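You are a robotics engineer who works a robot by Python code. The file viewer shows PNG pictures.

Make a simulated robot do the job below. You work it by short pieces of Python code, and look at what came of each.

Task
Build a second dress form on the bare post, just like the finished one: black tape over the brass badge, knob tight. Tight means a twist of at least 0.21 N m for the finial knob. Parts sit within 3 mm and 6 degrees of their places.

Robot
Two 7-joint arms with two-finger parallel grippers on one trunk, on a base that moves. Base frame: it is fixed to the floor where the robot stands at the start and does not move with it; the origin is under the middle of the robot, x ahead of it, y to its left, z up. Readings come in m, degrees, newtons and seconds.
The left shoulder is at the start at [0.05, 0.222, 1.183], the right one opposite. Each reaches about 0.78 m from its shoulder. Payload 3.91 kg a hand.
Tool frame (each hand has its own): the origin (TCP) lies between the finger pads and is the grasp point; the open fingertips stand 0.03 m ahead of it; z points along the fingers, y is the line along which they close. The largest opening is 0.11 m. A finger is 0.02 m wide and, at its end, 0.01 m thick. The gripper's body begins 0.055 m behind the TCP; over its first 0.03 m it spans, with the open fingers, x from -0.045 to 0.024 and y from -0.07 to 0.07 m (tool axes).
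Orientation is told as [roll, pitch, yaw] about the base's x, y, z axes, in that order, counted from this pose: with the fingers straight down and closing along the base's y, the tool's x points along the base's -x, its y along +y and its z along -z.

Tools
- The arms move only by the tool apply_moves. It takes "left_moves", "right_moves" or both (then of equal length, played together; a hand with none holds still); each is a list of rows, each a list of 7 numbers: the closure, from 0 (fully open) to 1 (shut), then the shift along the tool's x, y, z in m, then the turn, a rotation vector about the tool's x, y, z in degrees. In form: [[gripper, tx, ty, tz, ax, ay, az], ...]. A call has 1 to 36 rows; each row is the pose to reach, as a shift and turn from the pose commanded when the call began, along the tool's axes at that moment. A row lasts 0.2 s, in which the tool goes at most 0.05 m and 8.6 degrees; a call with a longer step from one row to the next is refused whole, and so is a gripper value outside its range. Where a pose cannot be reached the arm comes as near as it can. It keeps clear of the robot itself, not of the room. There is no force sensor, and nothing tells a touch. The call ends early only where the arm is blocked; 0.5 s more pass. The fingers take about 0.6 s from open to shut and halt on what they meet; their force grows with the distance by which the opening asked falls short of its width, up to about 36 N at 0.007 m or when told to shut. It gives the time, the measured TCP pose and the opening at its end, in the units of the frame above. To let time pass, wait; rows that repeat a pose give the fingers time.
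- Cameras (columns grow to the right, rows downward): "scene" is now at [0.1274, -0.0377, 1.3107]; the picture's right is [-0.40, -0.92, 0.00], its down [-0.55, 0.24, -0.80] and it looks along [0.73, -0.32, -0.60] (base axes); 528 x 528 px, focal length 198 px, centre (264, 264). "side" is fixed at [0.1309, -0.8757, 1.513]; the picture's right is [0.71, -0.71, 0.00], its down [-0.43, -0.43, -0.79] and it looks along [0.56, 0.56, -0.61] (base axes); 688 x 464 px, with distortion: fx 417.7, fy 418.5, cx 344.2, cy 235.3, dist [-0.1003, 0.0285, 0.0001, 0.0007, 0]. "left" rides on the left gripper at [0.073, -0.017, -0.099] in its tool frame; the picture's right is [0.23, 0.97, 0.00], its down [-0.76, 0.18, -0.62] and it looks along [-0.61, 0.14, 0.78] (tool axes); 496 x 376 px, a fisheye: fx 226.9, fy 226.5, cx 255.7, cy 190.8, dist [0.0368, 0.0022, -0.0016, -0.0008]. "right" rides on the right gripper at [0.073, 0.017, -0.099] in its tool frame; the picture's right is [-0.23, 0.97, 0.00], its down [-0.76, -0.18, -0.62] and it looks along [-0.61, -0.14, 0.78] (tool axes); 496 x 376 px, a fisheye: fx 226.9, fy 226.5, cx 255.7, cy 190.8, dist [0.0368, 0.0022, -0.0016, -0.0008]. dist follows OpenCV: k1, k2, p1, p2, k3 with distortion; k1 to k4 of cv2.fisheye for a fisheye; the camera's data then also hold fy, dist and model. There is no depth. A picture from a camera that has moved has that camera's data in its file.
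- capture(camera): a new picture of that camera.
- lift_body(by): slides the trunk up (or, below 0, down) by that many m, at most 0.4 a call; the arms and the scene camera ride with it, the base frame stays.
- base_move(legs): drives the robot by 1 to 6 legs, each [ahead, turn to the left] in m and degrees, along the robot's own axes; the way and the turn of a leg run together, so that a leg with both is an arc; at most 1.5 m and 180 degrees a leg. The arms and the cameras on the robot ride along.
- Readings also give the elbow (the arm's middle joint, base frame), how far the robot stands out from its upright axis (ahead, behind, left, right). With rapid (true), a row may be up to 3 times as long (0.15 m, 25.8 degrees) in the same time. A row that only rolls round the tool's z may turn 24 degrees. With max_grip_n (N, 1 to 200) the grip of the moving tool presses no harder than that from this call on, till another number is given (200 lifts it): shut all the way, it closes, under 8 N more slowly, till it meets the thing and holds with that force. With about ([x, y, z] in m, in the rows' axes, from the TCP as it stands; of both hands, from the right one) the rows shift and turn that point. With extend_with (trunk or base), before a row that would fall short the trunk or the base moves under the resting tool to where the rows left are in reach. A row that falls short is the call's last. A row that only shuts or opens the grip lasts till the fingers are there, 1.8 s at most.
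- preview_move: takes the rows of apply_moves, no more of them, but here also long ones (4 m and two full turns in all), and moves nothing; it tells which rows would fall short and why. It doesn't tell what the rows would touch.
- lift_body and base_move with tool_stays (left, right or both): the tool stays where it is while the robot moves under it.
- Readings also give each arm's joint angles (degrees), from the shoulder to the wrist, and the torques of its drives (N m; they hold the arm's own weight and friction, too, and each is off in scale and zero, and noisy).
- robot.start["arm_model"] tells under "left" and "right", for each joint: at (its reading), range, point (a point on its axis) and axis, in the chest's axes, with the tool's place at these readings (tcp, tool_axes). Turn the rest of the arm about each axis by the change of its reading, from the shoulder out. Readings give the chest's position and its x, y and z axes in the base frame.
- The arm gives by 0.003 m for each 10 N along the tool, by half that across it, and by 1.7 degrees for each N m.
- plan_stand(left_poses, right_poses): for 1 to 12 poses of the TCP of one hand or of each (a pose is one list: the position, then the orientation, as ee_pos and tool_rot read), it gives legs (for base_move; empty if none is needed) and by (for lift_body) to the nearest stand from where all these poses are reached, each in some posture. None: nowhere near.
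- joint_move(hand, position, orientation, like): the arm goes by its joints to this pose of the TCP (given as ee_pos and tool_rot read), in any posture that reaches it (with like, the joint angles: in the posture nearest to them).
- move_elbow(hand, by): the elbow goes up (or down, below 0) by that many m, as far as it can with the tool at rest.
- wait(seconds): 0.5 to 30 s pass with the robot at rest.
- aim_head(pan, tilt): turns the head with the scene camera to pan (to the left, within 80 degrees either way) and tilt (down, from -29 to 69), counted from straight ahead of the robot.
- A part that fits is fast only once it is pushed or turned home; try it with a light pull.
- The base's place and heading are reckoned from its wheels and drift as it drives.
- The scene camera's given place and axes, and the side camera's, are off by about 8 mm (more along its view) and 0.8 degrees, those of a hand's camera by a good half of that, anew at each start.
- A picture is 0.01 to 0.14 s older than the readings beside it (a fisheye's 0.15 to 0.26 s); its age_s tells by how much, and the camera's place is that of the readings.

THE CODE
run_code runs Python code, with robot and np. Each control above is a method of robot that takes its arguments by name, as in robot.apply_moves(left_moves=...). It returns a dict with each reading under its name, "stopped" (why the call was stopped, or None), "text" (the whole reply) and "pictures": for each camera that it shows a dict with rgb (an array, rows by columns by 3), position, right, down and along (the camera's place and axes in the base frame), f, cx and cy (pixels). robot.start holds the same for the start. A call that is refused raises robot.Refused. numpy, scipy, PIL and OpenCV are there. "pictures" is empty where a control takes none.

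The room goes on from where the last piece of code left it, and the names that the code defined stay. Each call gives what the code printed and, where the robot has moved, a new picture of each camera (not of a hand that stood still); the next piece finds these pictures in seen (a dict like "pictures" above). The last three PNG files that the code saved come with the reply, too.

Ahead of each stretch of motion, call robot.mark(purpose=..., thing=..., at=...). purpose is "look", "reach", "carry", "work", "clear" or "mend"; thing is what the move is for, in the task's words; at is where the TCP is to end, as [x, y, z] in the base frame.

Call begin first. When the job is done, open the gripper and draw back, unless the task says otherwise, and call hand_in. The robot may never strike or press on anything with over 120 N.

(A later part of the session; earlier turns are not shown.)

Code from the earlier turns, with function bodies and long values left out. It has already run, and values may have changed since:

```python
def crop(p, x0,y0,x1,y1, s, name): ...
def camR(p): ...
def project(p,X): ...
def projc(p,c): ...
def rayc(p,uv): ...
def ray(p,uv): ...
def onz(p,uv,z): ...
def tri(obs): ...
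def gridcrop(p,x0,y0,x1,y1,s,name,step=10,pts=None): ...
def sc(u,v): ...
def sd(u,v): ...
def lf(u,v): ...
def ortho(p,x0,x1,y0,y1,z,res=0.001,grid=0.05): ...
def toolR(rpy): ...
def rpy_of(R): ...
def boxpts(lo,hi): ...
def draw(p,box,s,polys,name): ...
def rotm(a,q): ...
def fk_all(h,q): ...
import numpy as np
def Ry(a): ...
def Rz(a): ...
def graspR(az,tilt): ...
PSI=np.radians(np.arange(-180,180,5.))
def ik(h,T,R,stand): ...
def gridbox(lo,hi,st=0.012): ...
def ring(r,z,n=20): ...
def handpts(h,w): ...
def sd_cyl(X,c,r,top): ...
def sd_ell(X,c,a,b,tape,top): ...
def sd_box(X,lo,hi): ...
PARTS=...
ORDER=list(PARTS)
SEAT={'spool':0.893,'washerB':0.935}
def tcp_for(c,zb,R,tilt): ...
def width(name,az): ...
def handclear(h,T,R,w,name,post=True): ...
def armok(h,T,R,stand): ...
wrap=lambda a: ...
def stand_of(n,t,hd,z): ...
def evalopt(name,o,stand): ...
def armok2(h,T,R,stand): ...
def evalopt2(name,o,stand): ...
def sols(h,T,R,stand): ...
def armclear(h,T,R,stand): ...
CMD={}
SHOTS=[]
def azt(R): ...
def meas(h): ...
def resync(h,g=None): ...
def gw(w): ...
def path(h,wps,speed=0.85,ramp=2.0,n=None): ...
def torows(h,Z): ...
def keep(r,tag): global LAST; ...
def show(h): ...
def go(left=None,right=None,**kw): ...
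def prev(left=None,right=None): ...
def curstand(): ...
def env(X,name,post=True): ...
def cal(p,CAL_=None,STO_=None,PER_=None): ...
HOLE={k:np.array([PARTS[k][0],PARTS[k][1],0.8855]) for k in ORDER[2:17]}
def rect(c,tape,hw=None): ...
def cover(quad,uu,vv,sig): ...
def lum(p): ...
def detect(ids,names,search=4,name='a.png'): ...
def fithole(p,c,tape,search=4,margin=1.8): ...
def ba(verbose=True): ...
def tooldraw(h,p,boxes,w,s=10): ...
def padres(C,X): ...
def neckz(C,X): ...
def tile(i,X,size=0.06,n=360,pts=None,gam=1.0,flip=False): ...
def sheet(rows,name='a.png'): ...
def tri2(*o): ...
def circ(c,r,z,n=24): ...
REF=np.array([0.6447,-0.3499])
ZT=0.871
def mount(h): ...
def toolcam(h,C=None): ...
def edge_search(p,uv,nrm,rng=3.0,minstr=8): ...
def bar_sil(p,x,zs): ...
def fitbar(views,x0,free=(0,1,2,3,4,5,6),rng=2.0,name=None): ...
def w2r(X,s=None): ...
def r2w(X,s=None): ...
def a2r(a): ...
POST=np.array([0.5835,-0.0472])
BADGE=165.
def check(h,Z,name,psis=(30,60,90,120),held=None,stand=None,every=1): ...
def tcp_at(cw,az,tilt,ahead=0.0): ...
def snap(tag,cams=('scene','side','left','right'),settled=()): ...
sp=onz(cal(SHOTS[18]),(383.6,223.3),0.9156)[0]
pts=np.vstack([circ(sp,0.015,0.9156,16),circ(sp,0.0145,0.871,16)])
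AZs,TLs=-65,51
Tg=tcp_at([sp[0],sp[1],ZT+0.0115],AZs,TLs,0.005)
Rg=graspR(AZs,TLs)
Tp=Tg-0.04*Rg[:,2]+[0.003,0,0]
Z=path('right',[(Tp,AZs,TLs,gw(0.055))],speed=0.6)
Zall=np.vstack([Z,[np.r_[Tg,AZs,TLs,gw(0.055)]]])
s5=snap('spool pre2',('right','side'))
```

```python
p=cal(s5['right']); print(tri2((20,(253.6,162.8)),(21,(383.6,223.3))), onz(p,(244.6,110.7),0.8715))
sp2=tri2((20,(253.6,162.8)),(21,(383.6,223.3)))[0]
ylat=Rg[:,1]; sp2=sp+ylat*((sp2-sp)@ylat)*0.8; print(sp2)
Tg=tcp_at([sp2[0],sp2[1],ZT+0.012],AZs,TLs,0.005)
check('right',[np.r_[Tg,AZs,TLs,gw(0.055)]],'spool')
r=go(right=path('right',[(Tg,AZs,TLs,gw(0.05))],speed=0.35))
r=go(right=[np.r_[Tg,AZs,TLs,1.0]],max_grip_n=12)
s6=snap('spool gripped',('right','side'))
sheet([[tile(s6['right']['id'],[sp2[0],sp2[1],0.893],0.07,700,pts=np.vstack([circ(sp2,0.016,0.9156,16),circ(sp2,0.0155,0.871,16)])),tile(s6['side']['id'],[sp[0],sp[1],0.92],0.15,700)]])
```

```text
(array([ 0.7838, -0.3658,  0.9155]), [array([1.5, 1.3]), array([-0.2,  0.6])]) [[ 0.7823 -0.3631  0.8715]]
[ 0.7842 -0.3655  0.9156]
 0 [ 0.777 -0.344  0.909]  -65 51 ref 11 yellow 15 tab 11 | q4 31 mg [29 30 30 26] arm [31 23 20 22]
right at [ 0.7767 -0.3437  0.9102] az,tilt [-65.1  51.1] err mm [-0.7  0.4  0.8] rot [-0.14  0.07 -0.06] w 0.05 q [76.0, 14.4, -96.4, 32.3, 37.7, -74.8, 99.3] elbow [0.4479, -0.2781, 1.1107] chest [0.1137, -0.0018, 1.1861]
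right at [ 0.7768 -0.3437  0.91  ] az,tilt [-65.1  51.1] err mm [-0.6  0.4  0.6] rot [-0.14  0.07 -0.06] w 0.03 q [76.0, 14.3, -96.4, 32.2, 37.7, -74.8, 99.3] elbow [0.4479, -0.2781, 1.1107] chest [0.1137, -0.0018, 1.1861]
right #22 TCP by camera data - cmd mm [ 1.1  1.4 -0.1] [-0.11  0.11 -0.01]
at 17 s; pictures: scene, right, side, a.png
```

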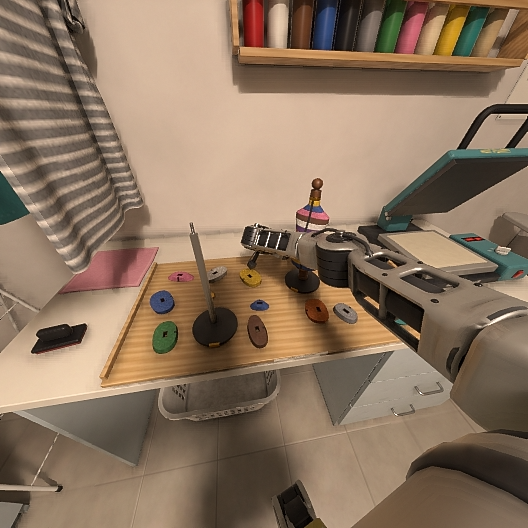

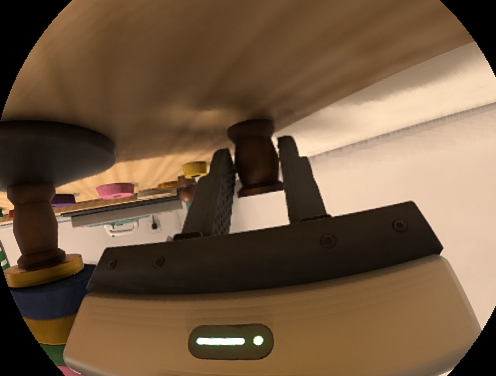

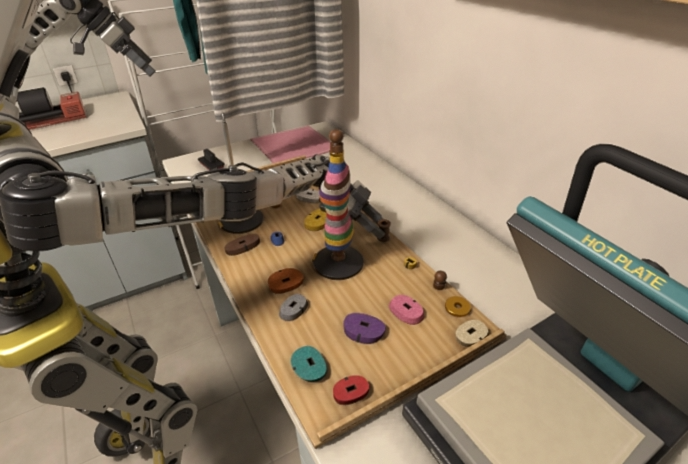

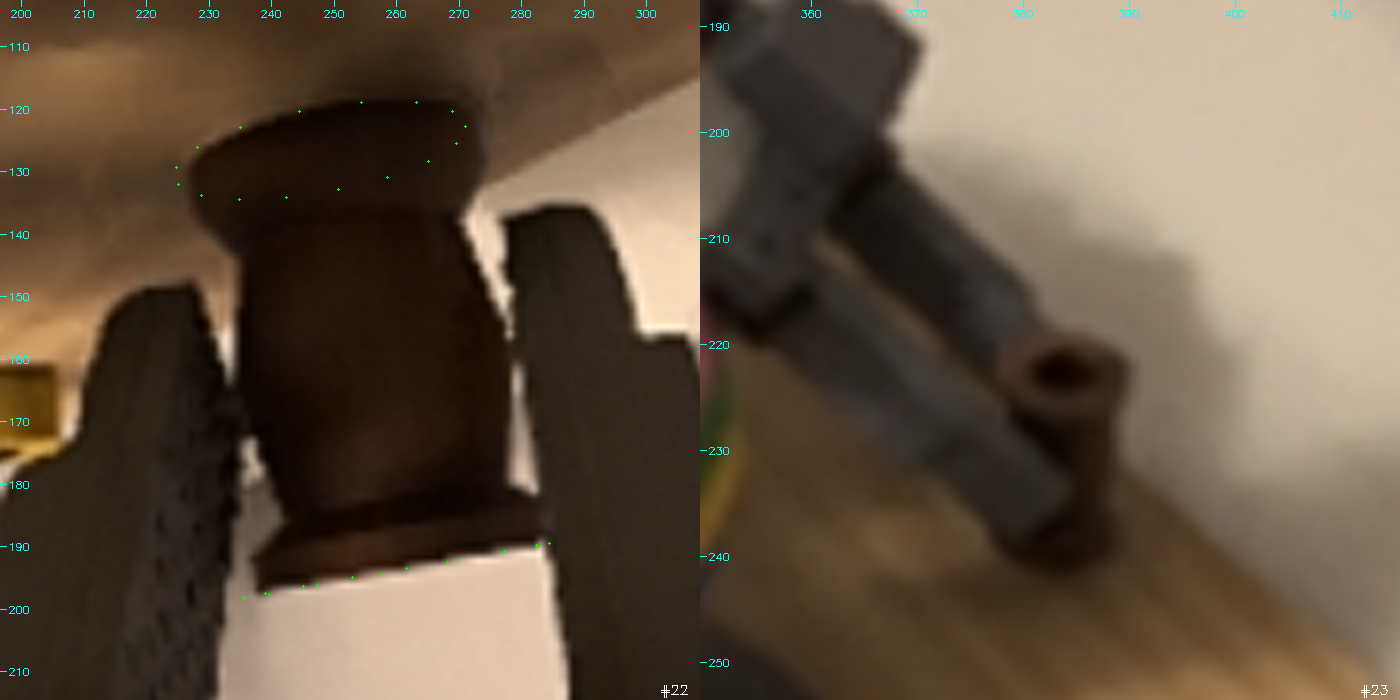

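```python
def heldcyl(cw,r,h,T,R): # points of an upright part (world bottom centre) in the tool frame
    X=np.vstack([ring(r,0),ring(r,h)])+w2r(cw); return (X-T)@R
c=CMD['right']; HELD=heldcyl([sp2[0],sp2[1],ZT],0.016,0.045,c['T'],c['R']); OFF=c['R'].T@(w2r([sp2[0],sp2[1],ZT])-c['T']); print(OFF)
def tcp_off(Xw,az,tilt,off): return w2r(Xw)-graspR(az,tilt)@off
AZp=40
Ta=tcp_off([POST[0],POST[1],1.177],AZp,TLs,OFF)
Z=path('right',[(Tg+[-0.006,0.03,0.04],-62,TLs,1),([0.735,-0.235,1.02],-40,TLs,1),([0.65,-0.19,1.15],-8,TLs,1),([0.595,-0.125,1.222],22,TLs,1),(Ta,AZp,TLs,1)],ramp=3)
Zd=[np.r_[tcp_off([POST[0],POST[1],z],AZp,TLs,OFF),AZp,TLs,1] for z in (1.1,1.0,0.95,0.891)]
check('right',np.vstack([Z,Zd]),'spool',held=HELD); prev(right=np.vstack([Z,Zd]))
```

```text
[0.0159 0.     0.0414]
 0 [ 0.777 -0.34   0.915]  -64 51 ref 12 yellow 20 tab 17 held:ref 67 | q4 33 mg [30 32 32 26] arm [33 25 21 24]
 1 [ 0.775 -0.329  0.931]  -63 51 ref 15 yellow 36 tab 33 held:ref 65 | q4 40 mg [30 31 35 25] arm [40 30 25 28]
 2 [ 0.769 -0.307  0.957]  -60 51 ref 19 yellow 62 tab 59 held:ref 67 | q4 49 mg [27 26 30 25] arm [53 40 32 36]
 3 [ 0.759 -0.278  0.98 ]  -54 51 ref 27 yellow 85 tab 82 held:ref 71 | q4 62 mg [23 21 27 24] arm [71 52 43 51]
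 4 [ 0.748 -0.254  0.998]  -47 51 ref 35 post 62 tab 100 held:ref 75 | q4 72 mg [20 19 26 24] arm [60 60 52 60]
 5 [ 0.736 -0.236  1.019]  -40 51 ref 41 post 44 tab 120 held:ref 80 | q4 81 mg [18 18 26 23] arm [44 44 44 44]
 6 [ 0.72  -0.223  1.046]  -33 51 post 38 ref 44 tab 148 held:ref 81 | q4 90 mg [16 17 26 23] arm [39 39 39 39]
 7 [ 0.7   -0.214  1.076]  -26 51 ref 45 post 50 tab 178 held:ref 80 | q4 98 mg [12 15 26 22] arm [51 51 51 51]
 8 [ 0.68  -0.206  1.107]  -19 51 ref 58 post 69 tab 209 held:ref 81 | q4 105 mg [ 8 14 28 22] arm [77 77 77 77]
 9 [ 0.66  -0.197  1.135]  -12 51 post 66 ref 75 tab 237 held:ref 87 | q4 110 mg [ 5 13 30 21] arm [ 91 107 107 107]
10 [ 0.645 -0.186  1.158]   -5 51 post 67 ref 93 tab 260 held:ref 98 | q4 114 mg [ 3 14 30 20] arm [102 126 133 133]
11 [ 0.631 -0.173  1.181]    1 51 post 68 ref 112 tab 282 held:ref 114 | q4 116 mg [ 1 15 28 20] arm [116 134 157 157]
12 [ 0.618 -0.158  1.202]    8 51 post 80 ref 129 tab 303 held:post 98 | q4 117 mg [ 0 17 27 20] arm [126 142 178 178]
13 [ 0.606 -0.142  1.217]   15 51 post 83 ref 144 tab 319 held:post 76 | q4 117 mg [-1 19 27 20] arm [124 147 193 193]
14 [ 0.594 -0.124  1.222]   22 51 post 64 ref 158 tab 324 held:post 54 | q4 117 mg [ 1 21 26 21] arm [123 149 199 199]
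15 [ 0.583 -0.101  1.222]   29 51 post 41 ref 175 tab 323 held:post 28 | q4 118 mg [ 2 24 26 22] arm [123 146 197 197]
16 [ 0.575 -0.079  1.219]   35 51 post 26 ref 192 tab 321 held:post 12 | q4 118 mg [ 4 26 26 24] arm [123 141 191 191]
17 [ 0.57  -0.065  1.217]   38 51 post 21 ref 200 tab 318 held:post 10 | q4 118 mg [ 5 26 26 25] arm [124 137 185 185]
18 [ 0.569 -0.06   1.215]   40 51 post 20 ref 203 tab 317 held:post 12 | q4 118 mg [ 5 26 26 26] arm [125 136 183 183]
19 [ 0.569 -0.06   1.138]   40 51 post -6 ref 174 tab 240 held:post 8 | q4 124 mg [13 20 20 20] arm [ 79 136 136 136]
20 [ 0.569 -0.06   1.038]   40 51 post -6 pbase 118 tab 140 held:post 8 | q4 125 mg [18 18 18 17] arm [ 19 111 113 113]
21 [ 0.569 -0.06   0.988]   40 51 post -6 pbase 68 tab 90 held:post 8 | q4 123 mg [20 20 20 15] arm [  1  89 113 113]
22 [ 0.569 -0.06   0.929]   40 51 post -6 pbase 9 tab 31 held:pbase -2 | q4 119 mg [25 25 25 13] arm [-12  69 113 113]
23 rows: every row is in reach
at 17 s; pictures: scene, side
```

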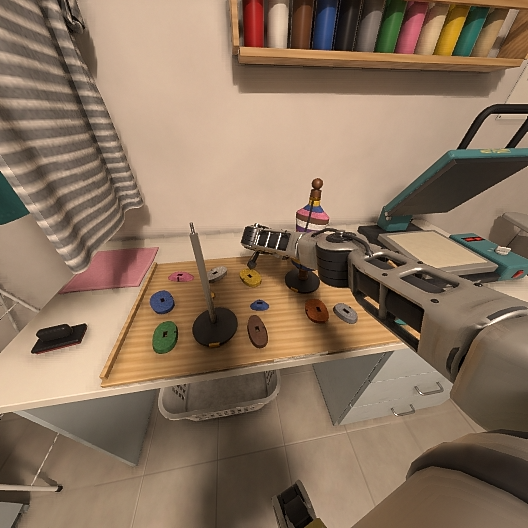

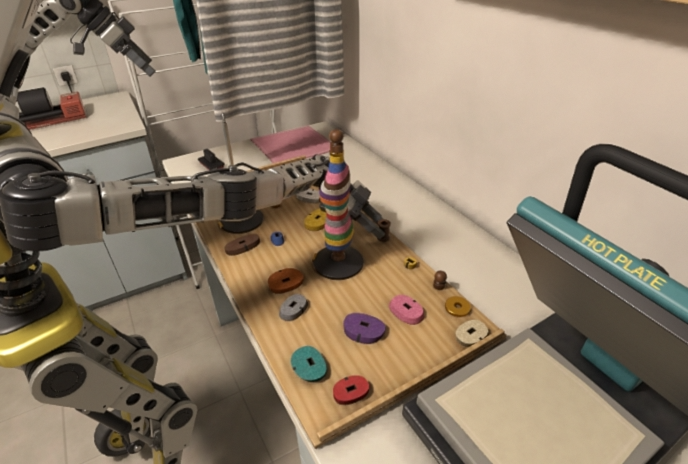

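```python
_check=check
def check(h,Z,name,w=None,**kw):
    Z=np.array(Z).copy()
    if w is not None: Z[Z[:,5]>gw(w),5]=gw(w)
    _check(h,Z,name,**kw)
robot.mark(purpose='carry',thing='wooden spool',at=list(Zd[-1][:3]))
r=go(right=Z)
s7=snap('spool above',('right','scene','left','side'),settled=('left',))
tip=[POST[0],POST[1],1.17]
pts=np.array([[POST[0],POST[1],1.1623],[POST[0],POST[1],1.143]]); pts=np.vstack([pts,circ(POST,0.0155,1.177,16),circ(POST,0.0155,1.222,16)])
sheet([[tile(s7[c]['id'],[POST[0],POST[1],1.18],0.11,600,pts=pts) for c in cs] for cs in (('right','scene'),('left','side'))])
```

```text
right at [ 0.5672 -0.0592  1.216 ] az,tilt [40.2 51.1] err mm [-1.4  1.2  0.6] rot [ 0.02 -0.12  0.22] w 0.0298 q [106.4, 45.2, -77.1, 118.3, 81.0, -64.5, 40.2] elbow [0.377, -0.4188, 1.2523] chest [0.1132, 0.0004, 1.184]
right #24 TCP by camera data - cmd mm [ 0.2  0.5 -0.4] [ 0.04 -0.02  0.21]
left #26 TCP by camera data - cmd mm [ 1.4 -0.9  0.4] [ 0.04 -0.03  0.01]
at 21 s; pictures: scene, right, side, a.png
```

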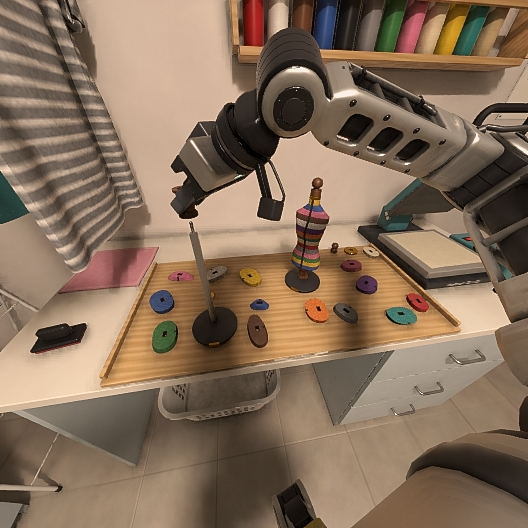

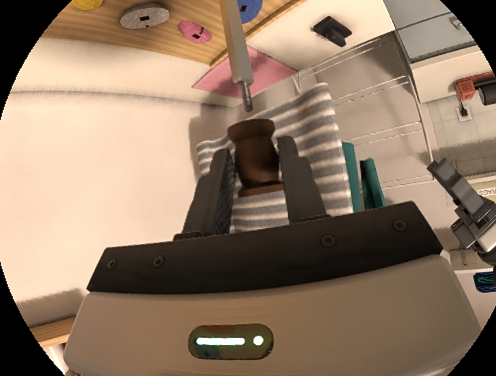

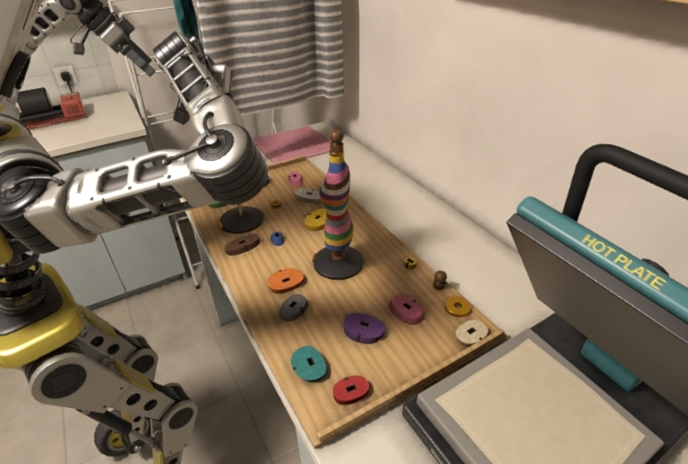

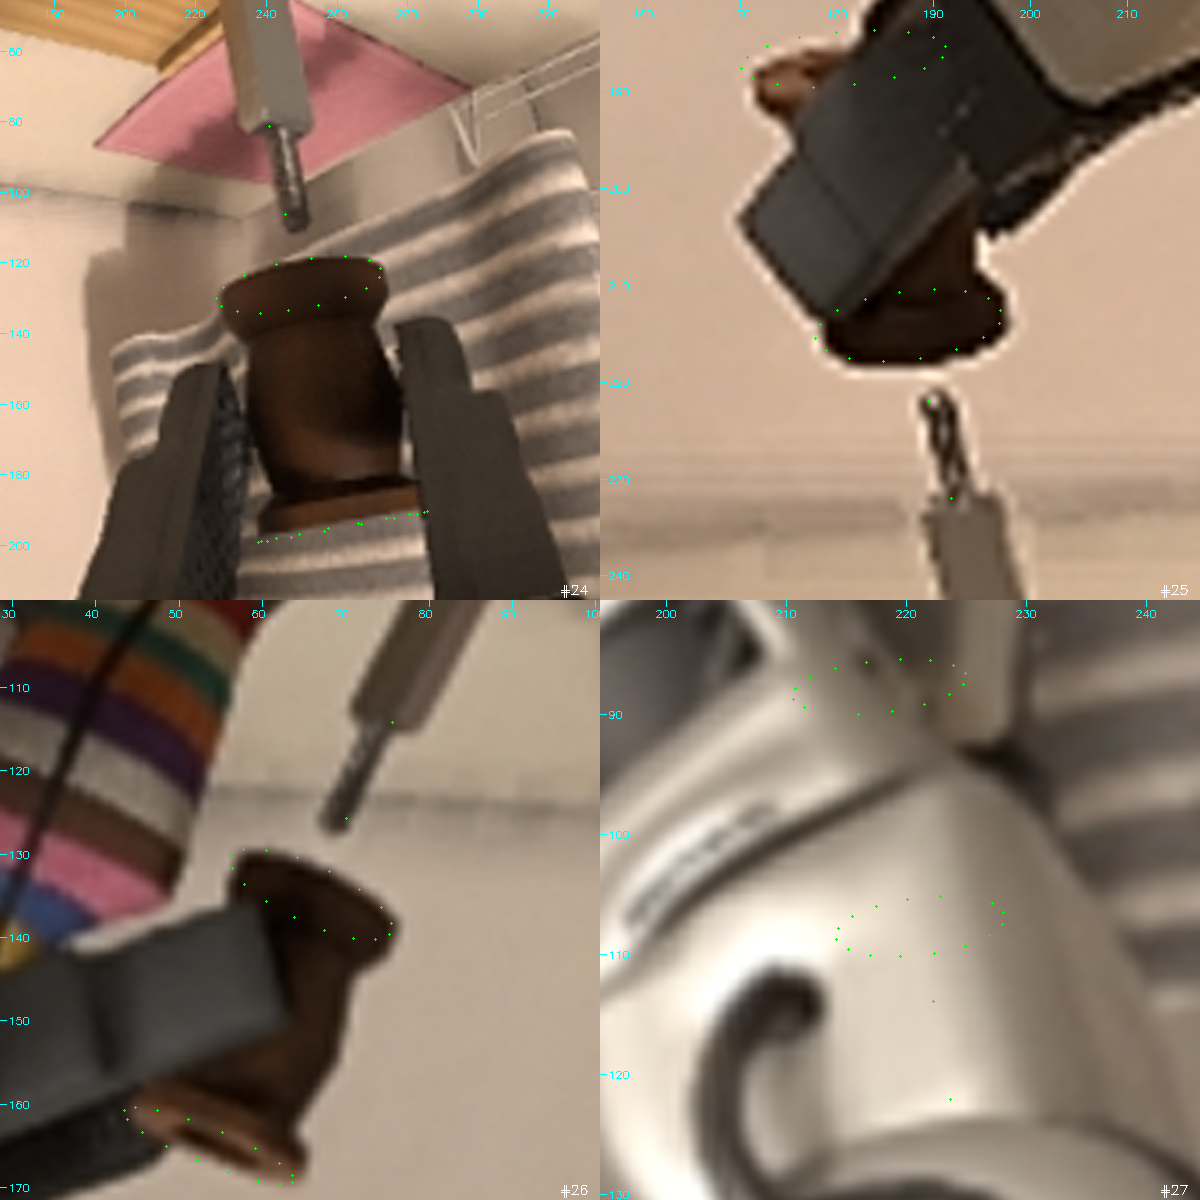

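```python
def front_z(i,uv,c,r):
    """height at which the ray meets the near side of an upright cylinder"""
    p=cal(SHOTS[i]); d=ray(p,uv)[0]; o=p['position'][:2]-c; a=d[:2]@d[:2]; b=o@d[:2]; q=b*b-a*(o@o-r*r); t=(-b-np.sqrt(max(q,0)))/a
    return (p['position']+t*d)[2]
pts=np.vstack([circ(REF,0.0155,0.889,20),circ(REF,0.0245,0.933,20),circ(REF,0.0245,0.941,20),circ(REF,0.055,0.871,30),circ(REF,0.055,0.880,30)])
sheet([[tile(i,[REF[0],REF[1],0.915],0.13,700,pts=pts,gam=0.6) for i in (17,20)]])
```

```text
at 21 s; pictures: a.png
```

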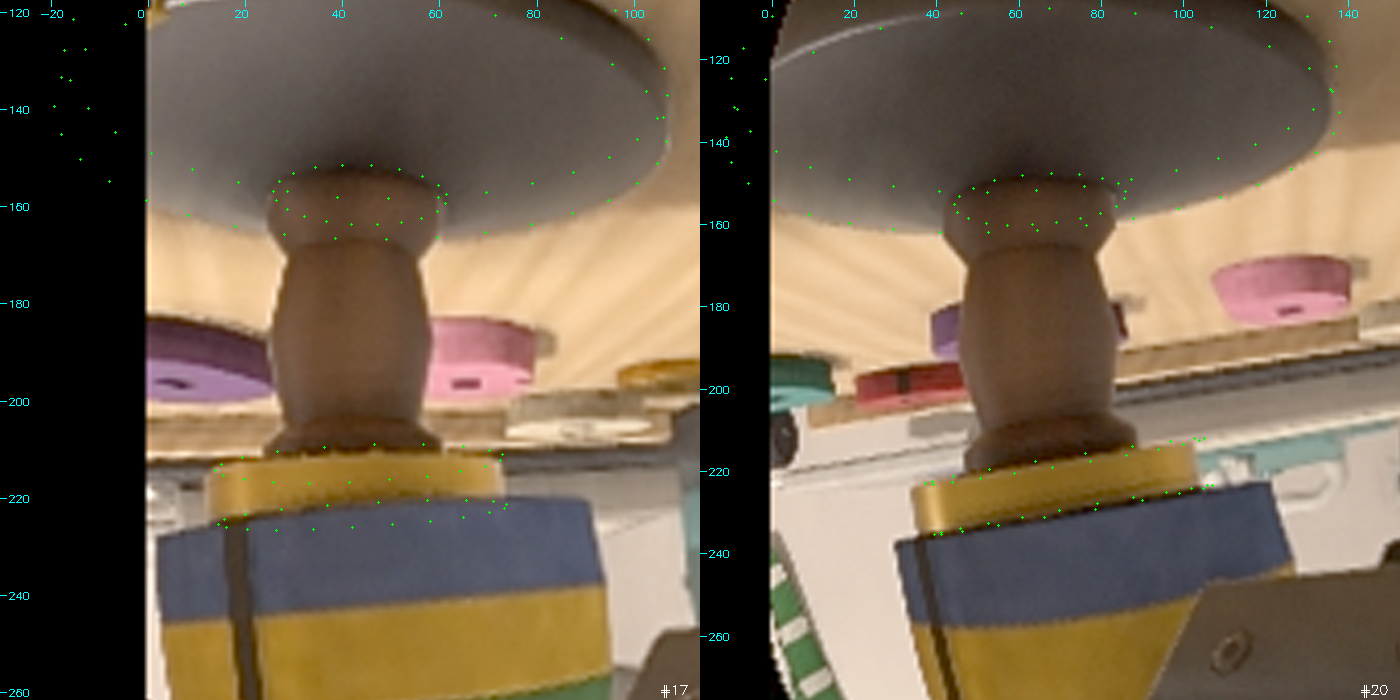

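```python
dxy=np.array([-0.0016,0.0002,0])
Z=path('right',[(Ta+dxy+[0,0,-0.012],AZp,TLs,1),(Ta+dxy+[0,0,-0.06],AZp,TLs,1)],speed=0.22,ramp=1.5)
print(len(Z)); r=go(right=Z)
s8=snap('spool in',('right','scene','left'),settled=('left',))
pts=np.array([[POST[0],POST[1],1.1623],[POST[0],POST[1],1.143]]); pts=np.vstack([pts,circ(POST,0.0155,1.1165,16),circ(POST,0.0155,1.1605,16)])
sheet([[tile(s8[c]['id'],[POST[0],POST[1],1.13],0.11,480,pts=pts) for c in ('right','scene','left')]])
```

```text
7
right at [ 0.5656 -0.0591  1.1565] az,tilt [40.1 51.1] err mm [-1.4  1.1  1.1] rot [-0.03 -0.16  0.14] w 0.0298 q [100.1, 47.4, -81.9, 124.0, 70.6, -59.5, 45.0] elbow [0.3765, -0.4307, 1.227] chest [0.1128, -0.0002, 1.1846]
right #28 TCP by camera data - cmd mm [ 0.1 -1.2  0.8] [-0.01 -0.16  0.15]
left #30 TCP by camera data - cmd mm [ 1.2 -1.1  0.5] [ 0.05 -0.04  0.01]
at 23 s; pictures: scene, right, side, a.png
```

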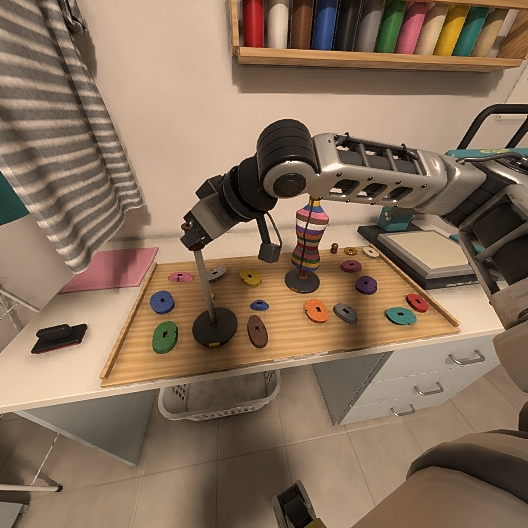

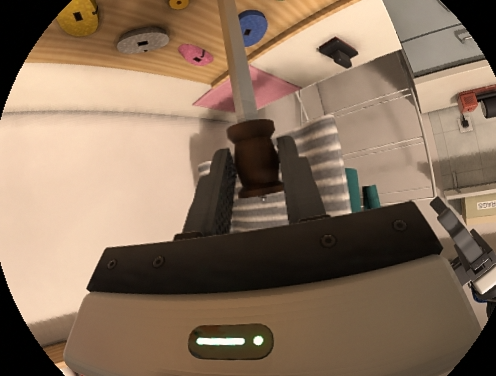

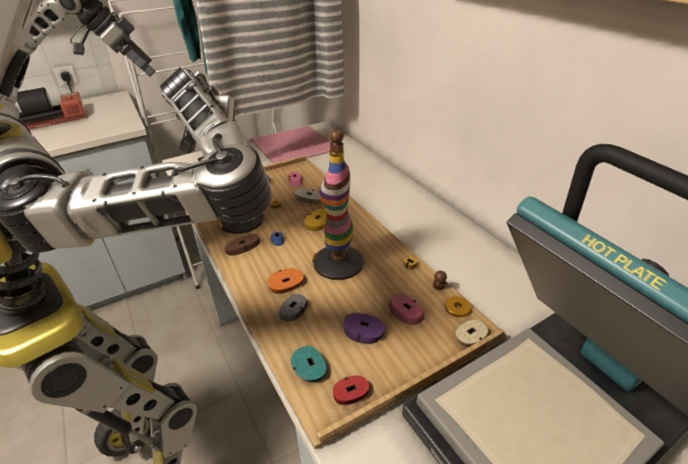

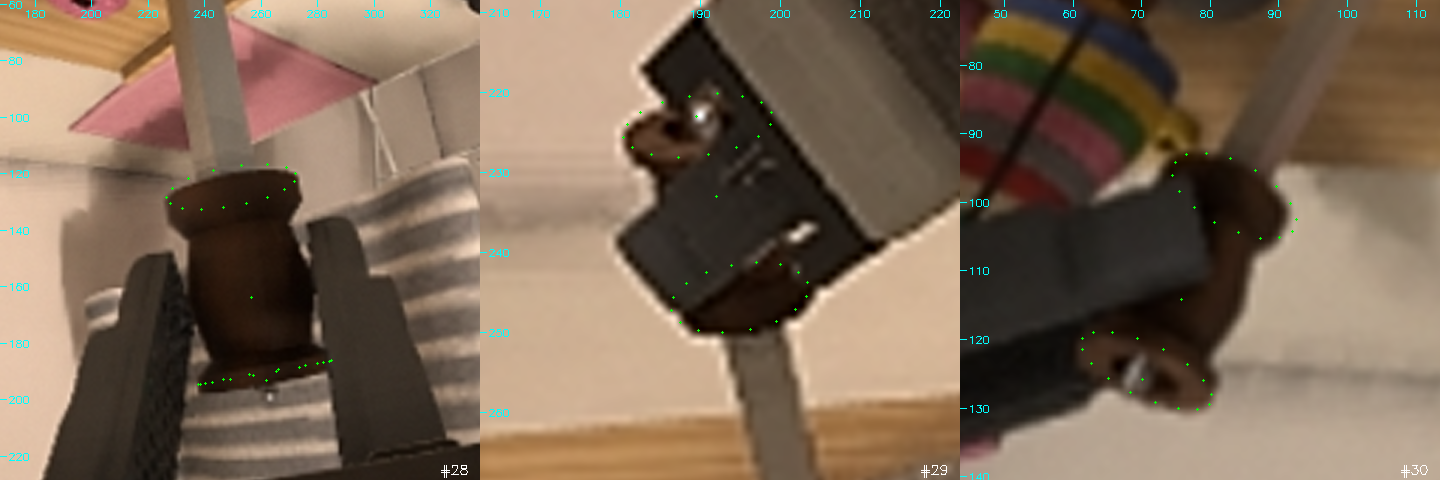

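```python
Ts=Ta+dxy+[0,0,0.8902-1.177]
Z=path('right',[(Ts,AZp,TLs,1)],speed=0.45,ramp=3.5)
print(len(Z)); r=go(right=Z)
s9=snap('spool seat',('right','scene','left','side'),settled=('left',))
pts=np.vstack([circ(POST,0.0155,0.8895,16),circ(POST,0.0155,0.9335,16),circ(POST,0.055,0.880,24)])
sheet([[tile(s9[c]['id'],[POST[0],POST[1],0.905],0.13,480,pts=pts,gam=0.7) for c in ('right','scene','side')]])
```

```text
14
right at [ 0.5662 -0.0599  0.9281] az,tilt [40.3 51.1] err mm [-0.8  0.3 -0.5] rot [-0.03 -0.16  0.34] w 0.0281 q [69.5, 46.6, -95.1, 120.3, 25.7, -43.5, 57.4] elbow [0.3671, -0.4261, 1.1038] chest [0.1137, -0.0002, 1.1825]
right #31 TCP by camera data - cmd mm [ 0.1 -0.8 -0.3] [-0.02 -0.11  0.18]
left #33 TCP by camera data - cmd mm [ 1.5 -0.8  0.3] [ 0.04 -0.01  0.02]
at 26 s; pictures: scene, right, side, a.png
```

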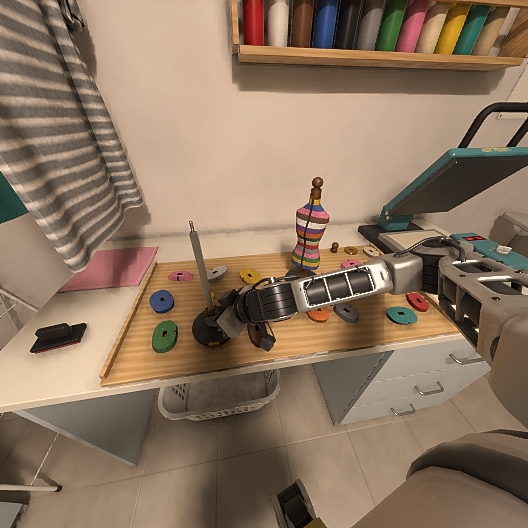

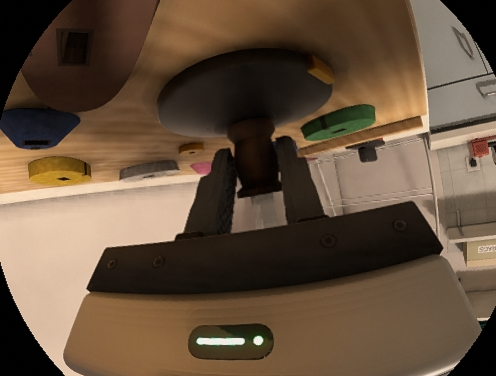

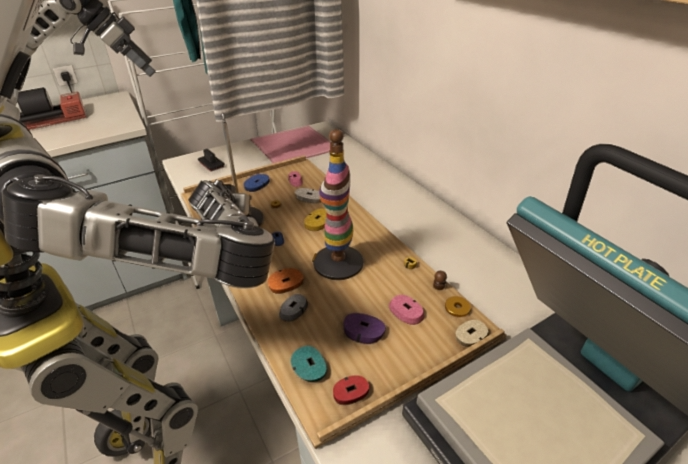

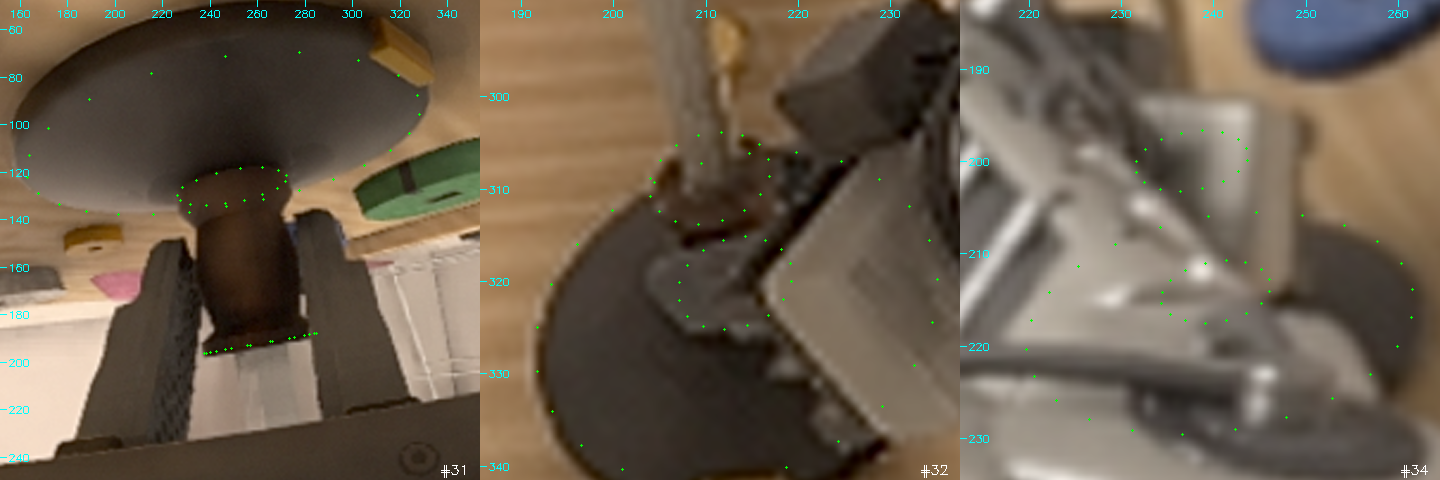

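```python
SEAT['washerB']=0.934
for i,k in enumerate(ORDER[2:17]): SEAT[k]=0.942+i*0.0135
SEAT['washerS']=1.1445; SEAT['knob']=1.151
for k in HOLE: PARTS[k]=(HOLE[k][0],HOLE[k][1])+PARTS[k][2:5]+(0.0135,)
PARTS['washerB']=(0.718,-0.6235,None,.049,.049,.008); PARTS['washerS']=(0.692,-0.052,None,.024,.024,.006); PARTS['knob']=(0.742,-0.559,None,.024,.024,.044)
def best(h,T,R,stand,name):
    r=ik(h,T,R,stand)
    if r is None: return 'UNR'
    Q,el,mg=r; W=T-0.19*R[:,2]; seg=el[:,None,:]+np.linspace(0,1,10)[None,:,None]*(W-el)[:,None,:]
    e=env(seg,name); c=np.min([e[k].min(1) for k in ('post','ref','hot','towel')]+[seg[...,2].min(1)-0.885],0)-0.05
    ok=(PSI>np.radians(10))&(PSI<np.radians(160)); m=np.where(ok,mg[0],-99); good=(m>3)&(c>0.01); g=np.degrees(PSI[good]); i=np.argmin(abs(np.degrees(PSI)-95))
    return 'm%d psi%s c95=%d q4=%d q7=%d'%(m.max(),(int(g.min()),int(g.max())) if len(g) else '-',c[i]*1000,Q[0,0,3],Q[0,i,6])
def option(name,h,a,tl,stand):
    x,y,tp=PARTS[name][:3]; b=wrap(a+BADGE-tp) if tp is not None else 60
    Ra=graspR(a,tl); Rb=graspR(b,tl); T=tcp_for((x,y),ZT,Ra,tl); c,k=handclear(h,T,Ra,min(0.11,width(name,a)+0.014),name)
    print(name,h,a,'>',round(b),'t',tl,'| %s %d |'%(k,c*1000),best(h,T,Ra,stand,name),'|',best(h,tcp_for(POST,1.175,Rb,tl),Rb,stand,name),'|',best(h,tcp_for(POST,SEAT[name],Rb,tl),Rb,stand,name))
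for stand in [(0.204,-0.092,0,1.235),(0.19,-0.08,0,1.2)]:
    print(stand)
    for o in [('washerB','right',1,40),('washerB','right',16,40),('blue','left',15,40),('yellow','right',15,40),('green','left',-5,40),('pink','right',-4,38),('pink','right',-19,38),('pink','right',-34,38),('gray','right',103,40),('gray','right',-77,38),('gray','right',-92,38),('red','right',-110,40),('red','right',70,38),('red','right',55,38),('cream','right',-100,38),('cream','right',-112,38),('teal','right',74,40),('orange','right',-14,38),('orange','right',76,38),('orange','right',61,38),('orange','left',-104,38),('purple','right',25,40)]: option(*o,stand)
```

```text
(0.204, -0.092, 0, 1.235)
washerB right 1 > 60 t 40 | cream 5 | m69 psi(14, 130) c95=36 q4=74 q7=-7 | m23 psi(40, 155) c95=124 q4=120 q7=36 | m24 psi(14, 140) c95=36 q4=119 q7=50
washerB right 16 > 60 t 40 | hot 6 | m62 psi- c95=6 q4=64 q7=-45 | m23 psi(40, 155) c95=124 q4=120 q7=36 | m24 psi(14, 140) c95=36 q4=119 q7=50
blue left 15 > -105 t 40 | rim 4 | m41 psi(14, 130) c95=30 q4=102 q7=101 | m38 psi(35, 119) c95=36 q4=105 q7=-47 | m38 psi(14, 130) c95=34 q4=105 q7=-57
yellow right 15 > 75 t 40 | ref 24 | m41 psi(14, 65) c95=-4 q4=102 q7=77 | m28 psi(29, 140) c95=119 q4=115 q7=11 | m27 psi(14, 140) c95=31 q4=116 q7=19
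green left -5 > -105 t 40 | pbase 14 | m14 psi(14, 119) c95=111 q4=129 q7=96 | m38 psi(35, 119) c95=36 q4=105 q7=-47 | m36 psi(20, 130) c95=34 q4=107 q7=-55
pink right -4 > 165 t 38 | purple 37 | m39 psi(14, 115) c95=115 q4=104 q7=33 | m12 psi(85, 119) c95=91 q4=61 q7=-97 | m26 psi(55, 130) c95=29 q4=65 q7=-106
pink right -19 > 150 t 38 | purple 36 | m36 psi(14, 115) c95=108 q4=107 q7=61 | m19 psi(59, 119) c95=87 q4=71 q7=-83 | m34 psi(45, 130) c95=14 q4=74 q7=-93
pink right -34 > 135 t 38 | purple 35 | m35 psi(14, 119) c95=76 q4=108 q7=81 | m28 psi(50, 119) c95=88 q4=81 q7=-69 | m41 psi(29, 125) c95=7 q4=84 q7=-79
gray right 103 > -15 t 40 | orange 7 | m35 psi(45, 115) c95=111 q4=108 q7=-96 | m21 psi(105, 155) c95=105 q4=107 q7=115 | m17 psi(85, 145) c95=53 q4=110 q7=126
gray right -77 > 165 t 38 | orange 9 | m3 psi(95, 95) c95=99 q4=132 q7=168 | m12 psi(85, 119) c95=91 q4=61 q7=-97 | m26 psi(59, 130) c95=29 q4=65 q7=-105
gray right -92 > 150 t 38 | orange 20 | m2 psi- c95=73 q4=126 q7=177 | m19 psi(59, 119) c95=87 q4=71 q7=-83 | m33 psi(45, 130) c95=14 q4=75 q7=-92
red right -110 > -15 t 40 | rim 20 | m19 psi(20, 115) c95=111 q4=119 q7=142 | m21 psi(105, 155) c95=105 q4=107 q7=115 | m17 psi(90, 150) c95=54 q4=110 q7=126
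red right 70 > 165 t 38 | hot 10 | m23 psi(45, 95) c95=96 q4=82 q7=-108 | m12 psi(85, 119) c95=91 q4=61 q7=-97 | m26 psi(59, 130) c95=30 q4=66 q7=-105
red right 55 > 150 t 38 | rim 9 | m25 psi(35, 90) c95=113 q4=89 q7=-96 | m19 psi(59, 119) c95=87 q4=71 q7=-83 | m32 psi(45, 125) c95=15 q4=75 q7=-91
cream right -100 > 165 t 38 | rim 5 | m39 psi(14, 135) c95=106 q4=55 q7=111 | m12 psi(85, 119) c95=91 q4=61 q7=-97 | m25 psi(59, 130) c95=32 q4=66 q7=-104
cream right -112 > 153 t 38 | rim 2 | m36 psi(14, 140) c95=101 q4=42 q7=114 | m18 psi(65, 119) c95=87 q4=69 q7=-86 | m29 psi(50, 125) c95=20 q4=74 q7=-93
teal right 74 > 75 t 40 | rim 28 | m21 psi(45, 90) c95=106 q4=102 q7=-100 | m28 psi(29, 140) c95=119 q4=115 q7=11 | m23 psi(14, 150) c95=54 q4=120 q7=16
orange right -14 > 75 t 38 | ref 66 | m2 psi- c95=116 q4=141 q7=113 | m29 psi(35, 140) c95=119 q4=114 q7=11 | m24 psi(14, 145) c95=58 q4=119 q7=16
orange right 76 > 165 t 38 | ref 17 | m22 psi(20, 115) c95=88 q4=121 q7=-55 | m12 psi(85, 119) c95=91 q4=61 q7=-97 | m23 psi(65, 130) c95=38 q4=67 q7=-102
orange right 61 > 150 t 38 | ref 19 | m16 psi(14, 115) c95=110 q4=127 q7=-30 | m19 psi(59, 119) c95=87 q4=71 q7=-83 | m30 psi(65, 125) c95=25 q4=76 q7=-89
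orange left -104 > -15 t 38 | ref 17 | m18 psi(14, 55) c95=-13 q4=79 q7=-20 | m12 psi(75, 155) c95=120 q4=131 q7=84 | m6 psi(59, 155) c95=85 q4=137 q7=93
purple right 25 > -15 t 40 | rim 58 | m33 psi(14, 150) c95=111 q4=110 q7=-36 | m21 psi(105, 155) c95=105 q4=107 q7=115 | m18 psi(95, 155) c95=64 q4=111 q7=123
(0.19, -0.08, 0, 1.2)
washerB right 1 > 60 t 40 | cream 5 | m70 psi(14, 125) c95=37 q4=72 q7=-9 | m28 psi(40, 150) c95=127 q4=115 q7=29 | m22 psi(29, 140) c95=44 q4=121 q7=44
washerB right 16 > 60 t 40 | hot 6 | m59 psi- c95=6 q4=61 q7=-45 | m28 psi(40, 150) c95=127 q4=115 q7=29 | m22 psi(29, 140) c95=44 q4=121 q7=44
blue left 15 > -105 t 40 | rim 4 | m40 psi(29, 135) c95=30 q4=102 q7=99 | m35 psi(35, 115) c95=38 q4=98 q7=-47 | m39 psi(20, 125) c95=35 q4=104 q7=-56
yellow right 15 > 75 t 40 | ref 24 | m39 psi(29, 70) c95=0 q4=104 q7=72 | m33 psi(35, 135) c95=120 q4=110 q7=5 | m27 psi(25, 140) c95=36 q4=116 q7=12
green left -5 > -105 t 40 | pbase 14 | m12 psi(40, 125) c95=111 q4=131 q7=95 | m35 psi(35, 115) c95=38 q4=98 q7=-47 | m38 psi(25, 125) c95=35 q4=105 q7=-54
pink right -4 > 165 t 38 | purple 37 | m40 psi(29, 110) c95=115 q4=103 q7=29 | m6 psi(100, 119) c95=96 q4=54 q7=-99 | m23 psi(65, 130) c95=38 q4=63 q7=-107
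pink right -19 > 150 t 38 | purple 36 | m36 psi(35, 110) c95=108 q4=107 q7=57 | m14 psi(70, 115) c95=86 q4=64 q7=-85 | m30 psi(50, 125) c95=25 q4=73 q7=-93
pink right -34 > 135 t 38 | purple 35 | m35 psi(35, 115) c95=76 q4=108 q7=77 | m22 psi(55, 115) c95=85 q4=74 q7=-71 | m38 psi(35, 125) c95=18 q4=82 q7=-79
gray right 103 > -15 t 40 | orange 7 | m36 psi(50, 110) c95=111 q4=107 q7=-95 | m24 psi(105, 155) c95=104 q4=104 q7=109 | m20 psi(90, 155) c95=57 q4=111 q7=122
gray right -77 > 165 t 38 | orange 9 | m6 psi(95, 105) c95=105 q4=135 q7=162 | m6 psi(100, 119) c95=96 q4=54 q7=-99 | m22 psi(65, 130) c95=41 q4=64 q7=-106
gray right -92 > 150 t 38 | orange 20 | m0 psi- c95=78 q4=128 q7=173 | m14 psi(70, 115) c95=86 q4=64 q7=-85 | m29 psi(50, 125) c95=25 q4=73 q7=-92
red right -110 > -15 t 40 | rim 20 | m17 psi(80, 105) c95=111 q4=119 q7=139 | m24 psi(105, 155) c95=104 q4=104 q7=109 | m21 psi(90, 155) c95=58 q4=112 q7=122
red right 70 > 165 t 38 | hot 10 | m21 psi(50, 90) c95=96 q4=81 q7=-106 | m6 psi(100, 119) c95=96 q4=54 q7=-99 | m21 psi(65, 130) c95=41 q4=64 q7=-105
red right 55 > 150 t 38 | rim 9 | m23 psi(40, 85) c95=113 q4=88 q7=-94 | m14 psi(70, 115) c95=86 q4=64 q7=-85 | m28 psi(50, 125) c95=25 q4=73 q7=-92
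cream right -100 > 165 t 38 | rim 5 | m38 psi(14, 135) c95=103 q4=52 q7=106 | m6 psi(100, 119) c95=96 q4=54 q7=-99 | m20 psi(70, 130) c95=42 q4=64 q7=-104
cream right -112 > 153 t 38 | rim 2 | m35 psi(14, 140) c95=93 q4=37 q7=110 | m13 psi(75, 115) c95=87 q4=62 q7=-88 | m27 psi(55, 125) c95=29 q4=71 q7=-94
teal right 74 > 75 t 40 | rim 28 | m21 psi(50, 85) c95=106 q4=102 q7=-98 | m33 psi(35, 135) c95=120 q4=110 q7=5 | m25 psi(14, 140) c95=64 q4=118 q7=10
orange right -14 > 75 t 38 | ref 66 | UNR | m34 psi(35, 140) c95=120 q4=109 q7=5 | m26 psi(20, 145) c95=66 q4=117 q7=10
orange right 76 > 165 t 38 | ref 17 | m22 psi(40, 110) c95=88 q4=121 q7=-55 | m6 psi(100, 119) c95=96 q4=54 q7=-99 | m19 psi(70, 125) c95=46 q4=64 q7=-103
orange right 61 > 150 t 38 | ref 19 | m15 psi(40, 105) c95=110 q4=128 q7=-32 | m14 psi(70, 115) c95=86 q4=64 q7=-85 | m25 psi(55, 125) c95=32 q4=73 q7=-90
orange left -104 > -15 t 38 | ref 17 | m16 psi(14, 59) c95=-7 q4=78 q7=-23 | m20 psi(75, 155) c95=130 q4=123 q7=80 | m11 psi(65, 155) c95=85 q4=132 q7=89
purple right 25 > -15 t 40 | rim 58 | m33 psi(35, 155) c95=111 q4=110 q7=-35 | m24 psi(105, 155) c95=104 q4=104 q7=109 | m22 psi(95, 155) c95=66 q4=111 q7=118
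at 26 s; pictures: none, as the robot has not moved
```

```python
c=CMD['right']; Tb=c['T']-0.06*c['R'][:,2]
ZR=np.vstack([[np.r_[c['T'],AZp,TLs,gw(0.052)]],path('right',[(Tb,AZp,TLs,gw(0.052)),([0.47,-0.26,1.05],32,44,gw(0.06)),([0.47,-0.42,1.08],15,40,gw(0.065))])])
ZR[1:,5]=np.minimum(ZR[1:,5],gw(0.052))
ZL=path('left',[([0.50,0.175,1.20],-25,38,0.)],n=len(ZR)-1)
check('right',ZR,'washerB',every=2); check('left',ZL,'washerB',every=5); prev(right=ZR[1:],left=ZL)
```

```text
0 [ 0.567 -0.06   0.929]   40 51 pbase 8 post 17 tab 30 | q4 120 mg [24 24 24 13] arm [-15  66 113 113]
 2 [ 0.543 -0.078  0.953]   40 51 post 25 pbase 33 tab 55 | q4 127 mg [16 16 16 11] arm [-15  71 138 138]
 4 [ 0.507 -0.131  0.995]   39 49 post 79 brown 83 tab 97 | q4 139 mg [4 4 4 1] arm [-11  83 183 182]
 6 [ 0.48  -0.196  1.028]   35 46 brown 116 ref 128 tab 128 UNREACH
 8 [ 0.47  -0.268  1.052]   31 43 ref 97 orange 139 tab 152 | q4 142 mg [   1    1  -28 -101] arm [ 17 116 200 200]
10 [ 0.47  -0.343  1.07 ]   24 41 ref 88 gray 156 tab 169 | q4 135 mg [  9   9 -33 -87] arm [ 37 133 213 213]
12 [ 0.47  -0.41   1.079]   16 40 ref 114 gray 165 tab 178 | q4 127 mg [  8  16 -34 -82] arm [ 52 144 230 230]
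13 [ 0.47 -0.42  1.08]   15 40 ref 114 gray 166 tab 179 | q4 126 mg [  8  18 -34 -81] arm [ 54 146 233 233]
 0 [0.534 0.237 1.248]  -19 34 towel 109 post 221 tab 346 | q4 114 mg [-15  10  27  -7] arm [199 199 199 199]
 5 [0.519 0.21  1.227]  -22 36 towel 113 post 195 tab 325 | q4 121 mg [-15  11  22  -6] arm [184 210 210 210]
10 [0.503 0.181 1.204]  -24 37 towel 119 post 172 tab 303 | q4 128 mg [-16  11  15  -3] arm [162 222 222 222]
12 [0.5   0.175 1.2  ]  -25 38 towel 120 post 169 tab 299 | q4 129 mg [-16  11  14  -2] arm [157 224 224 224]
13 rows: right hand would fall short: row 6, 7 (row 6: joint 4 at its end (1 is at the shoulder); short by 0.027 m and 2.0 degrees; another posture of the arm reaches the last pose; with extend_with the robot looks for a place from which the rows are in reach)
at 26 s; pictures: scene, side
```

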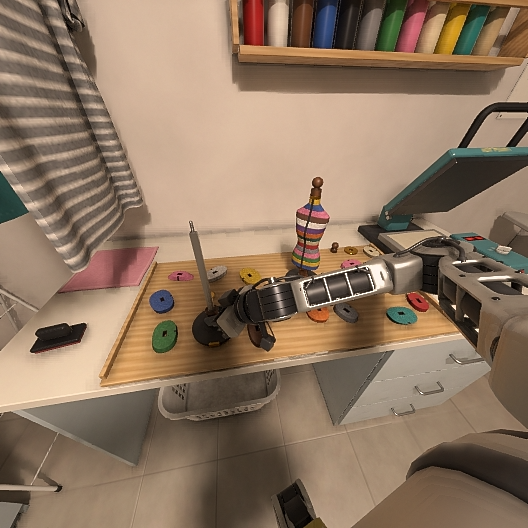

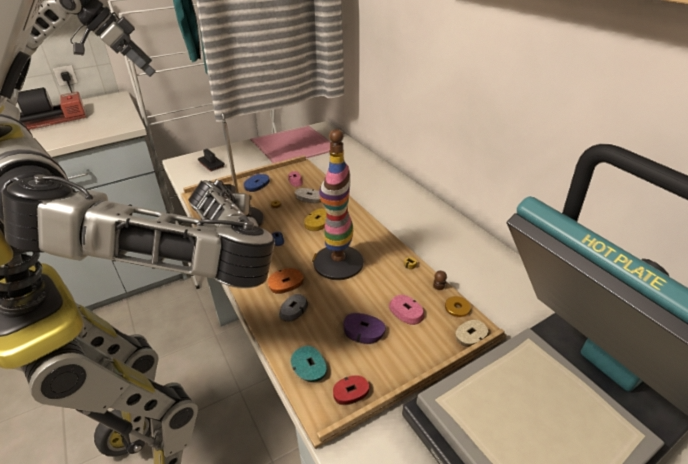

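```python
ZR=np.vstack([[np.r_[c['T'],AZp,TLs,gw(0.052)]],path('right',[(c['T']-0.045*c['R'][:,2],AZp,TLs,gw(0.052)),([0.53,-0.16,1.10],33,42,gw(0.06)),([0.51,-0.27,1.21],22,36,gw(0.065)),([0.52,-0.36,1.225],15,36,gw(0.065))])])
ZL=path('left',[([0.51,0.175,1.20],-25,36,0.)],n=len(ZR)-1)
check('right',ZR,'washerB',every=1); prev(right=ZR[1:],left=ZL)
```

```text
0 [ 0.567 -0.06   0.929]   40 51 pbase 8 post 17 tab 30 | q4 120 mg [24 24 24 13] arm [-15  66 113 113]
 1 [ 0.56  -0.065  0.934]   40 51 post -1 pbase 14 tab 36 | q4 122 mg [22 22 22 13] arm [-16  67 119 119]
 2 [ 0.541 -0.081  0.954]   40 51 post 28 pbase 34 tab 56 | q4 128 mg [15 15 15 11] arm [-15  71 138 138]
 3 [ 0.536 -0.102  0.99 ]   39 49 post 39 pbase 69 tab 91 | q4 132 mg [11 11 11  9] arm [ -8  84 162 162]
 4 [ 0.534 -0.12   1.027]   37 47 post 49 pbase 107 tab 128 | q4 134 mg [9 9 9 7] arm [  7 103 165 169]
 5 [ 0.533 -0.138  1.065]   35 44 post 61 ref 129 tab 165 | q4 134 mg [9 9 9 5] arm [ 30 126 172 175]
 6 [ 0.53 -0.16  1.1 ]   32 41 post 78 ref 118 tab 200 | q4 133 mg [ 3 10 10  1] arm [ 59 152 186 186]
 7 [ 0.525 -0.185  1.134]   30 39 post 100 ref 111 tab 233 | q4 131 mg [-3 12 12 -4] arm [ 90 178 197 197]
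 8 [ 0.518 -0.211  1.166]   27 38 ref 97 post 124 tab 265 | q4 129 mg [-7 15 15 -9] arm [122 203 209 209]
 9 [ 0.512 -0.241  1.195]   24 36 ref 91 post 153 tab 293 | q4 125 mg [ -10   17   18 -111] arm [152 218 223 223]
10 [ 0.51  -0.278  1.212]   21 36 ref 89 post 189 tab 311 | q4 121 mg [ -10   16    4 -104] arm [170 230 231 231]
11 [ 0.514 -0.319  1.222]   18 36 ref 80 post 228 tab 320 | q4 117 mg [  -9   17 -113 -100] arm [178 234 234 234]
12 [ 0.518 -0.35   1.225]   15 36 ref 83 post 257 tab 323 | q4 113 mg [  -7   18 -106  -99] arm [181 235 235 235]
13 [ 0.52  -0.36   1.225]   15 36 ref 84 post 266 tab 323 | q4 112 mg [  -7   18 -104  -99] arm [182 235 235 235]
13 rows: every row is in reach
at 26 s; pictures: scene, side
```

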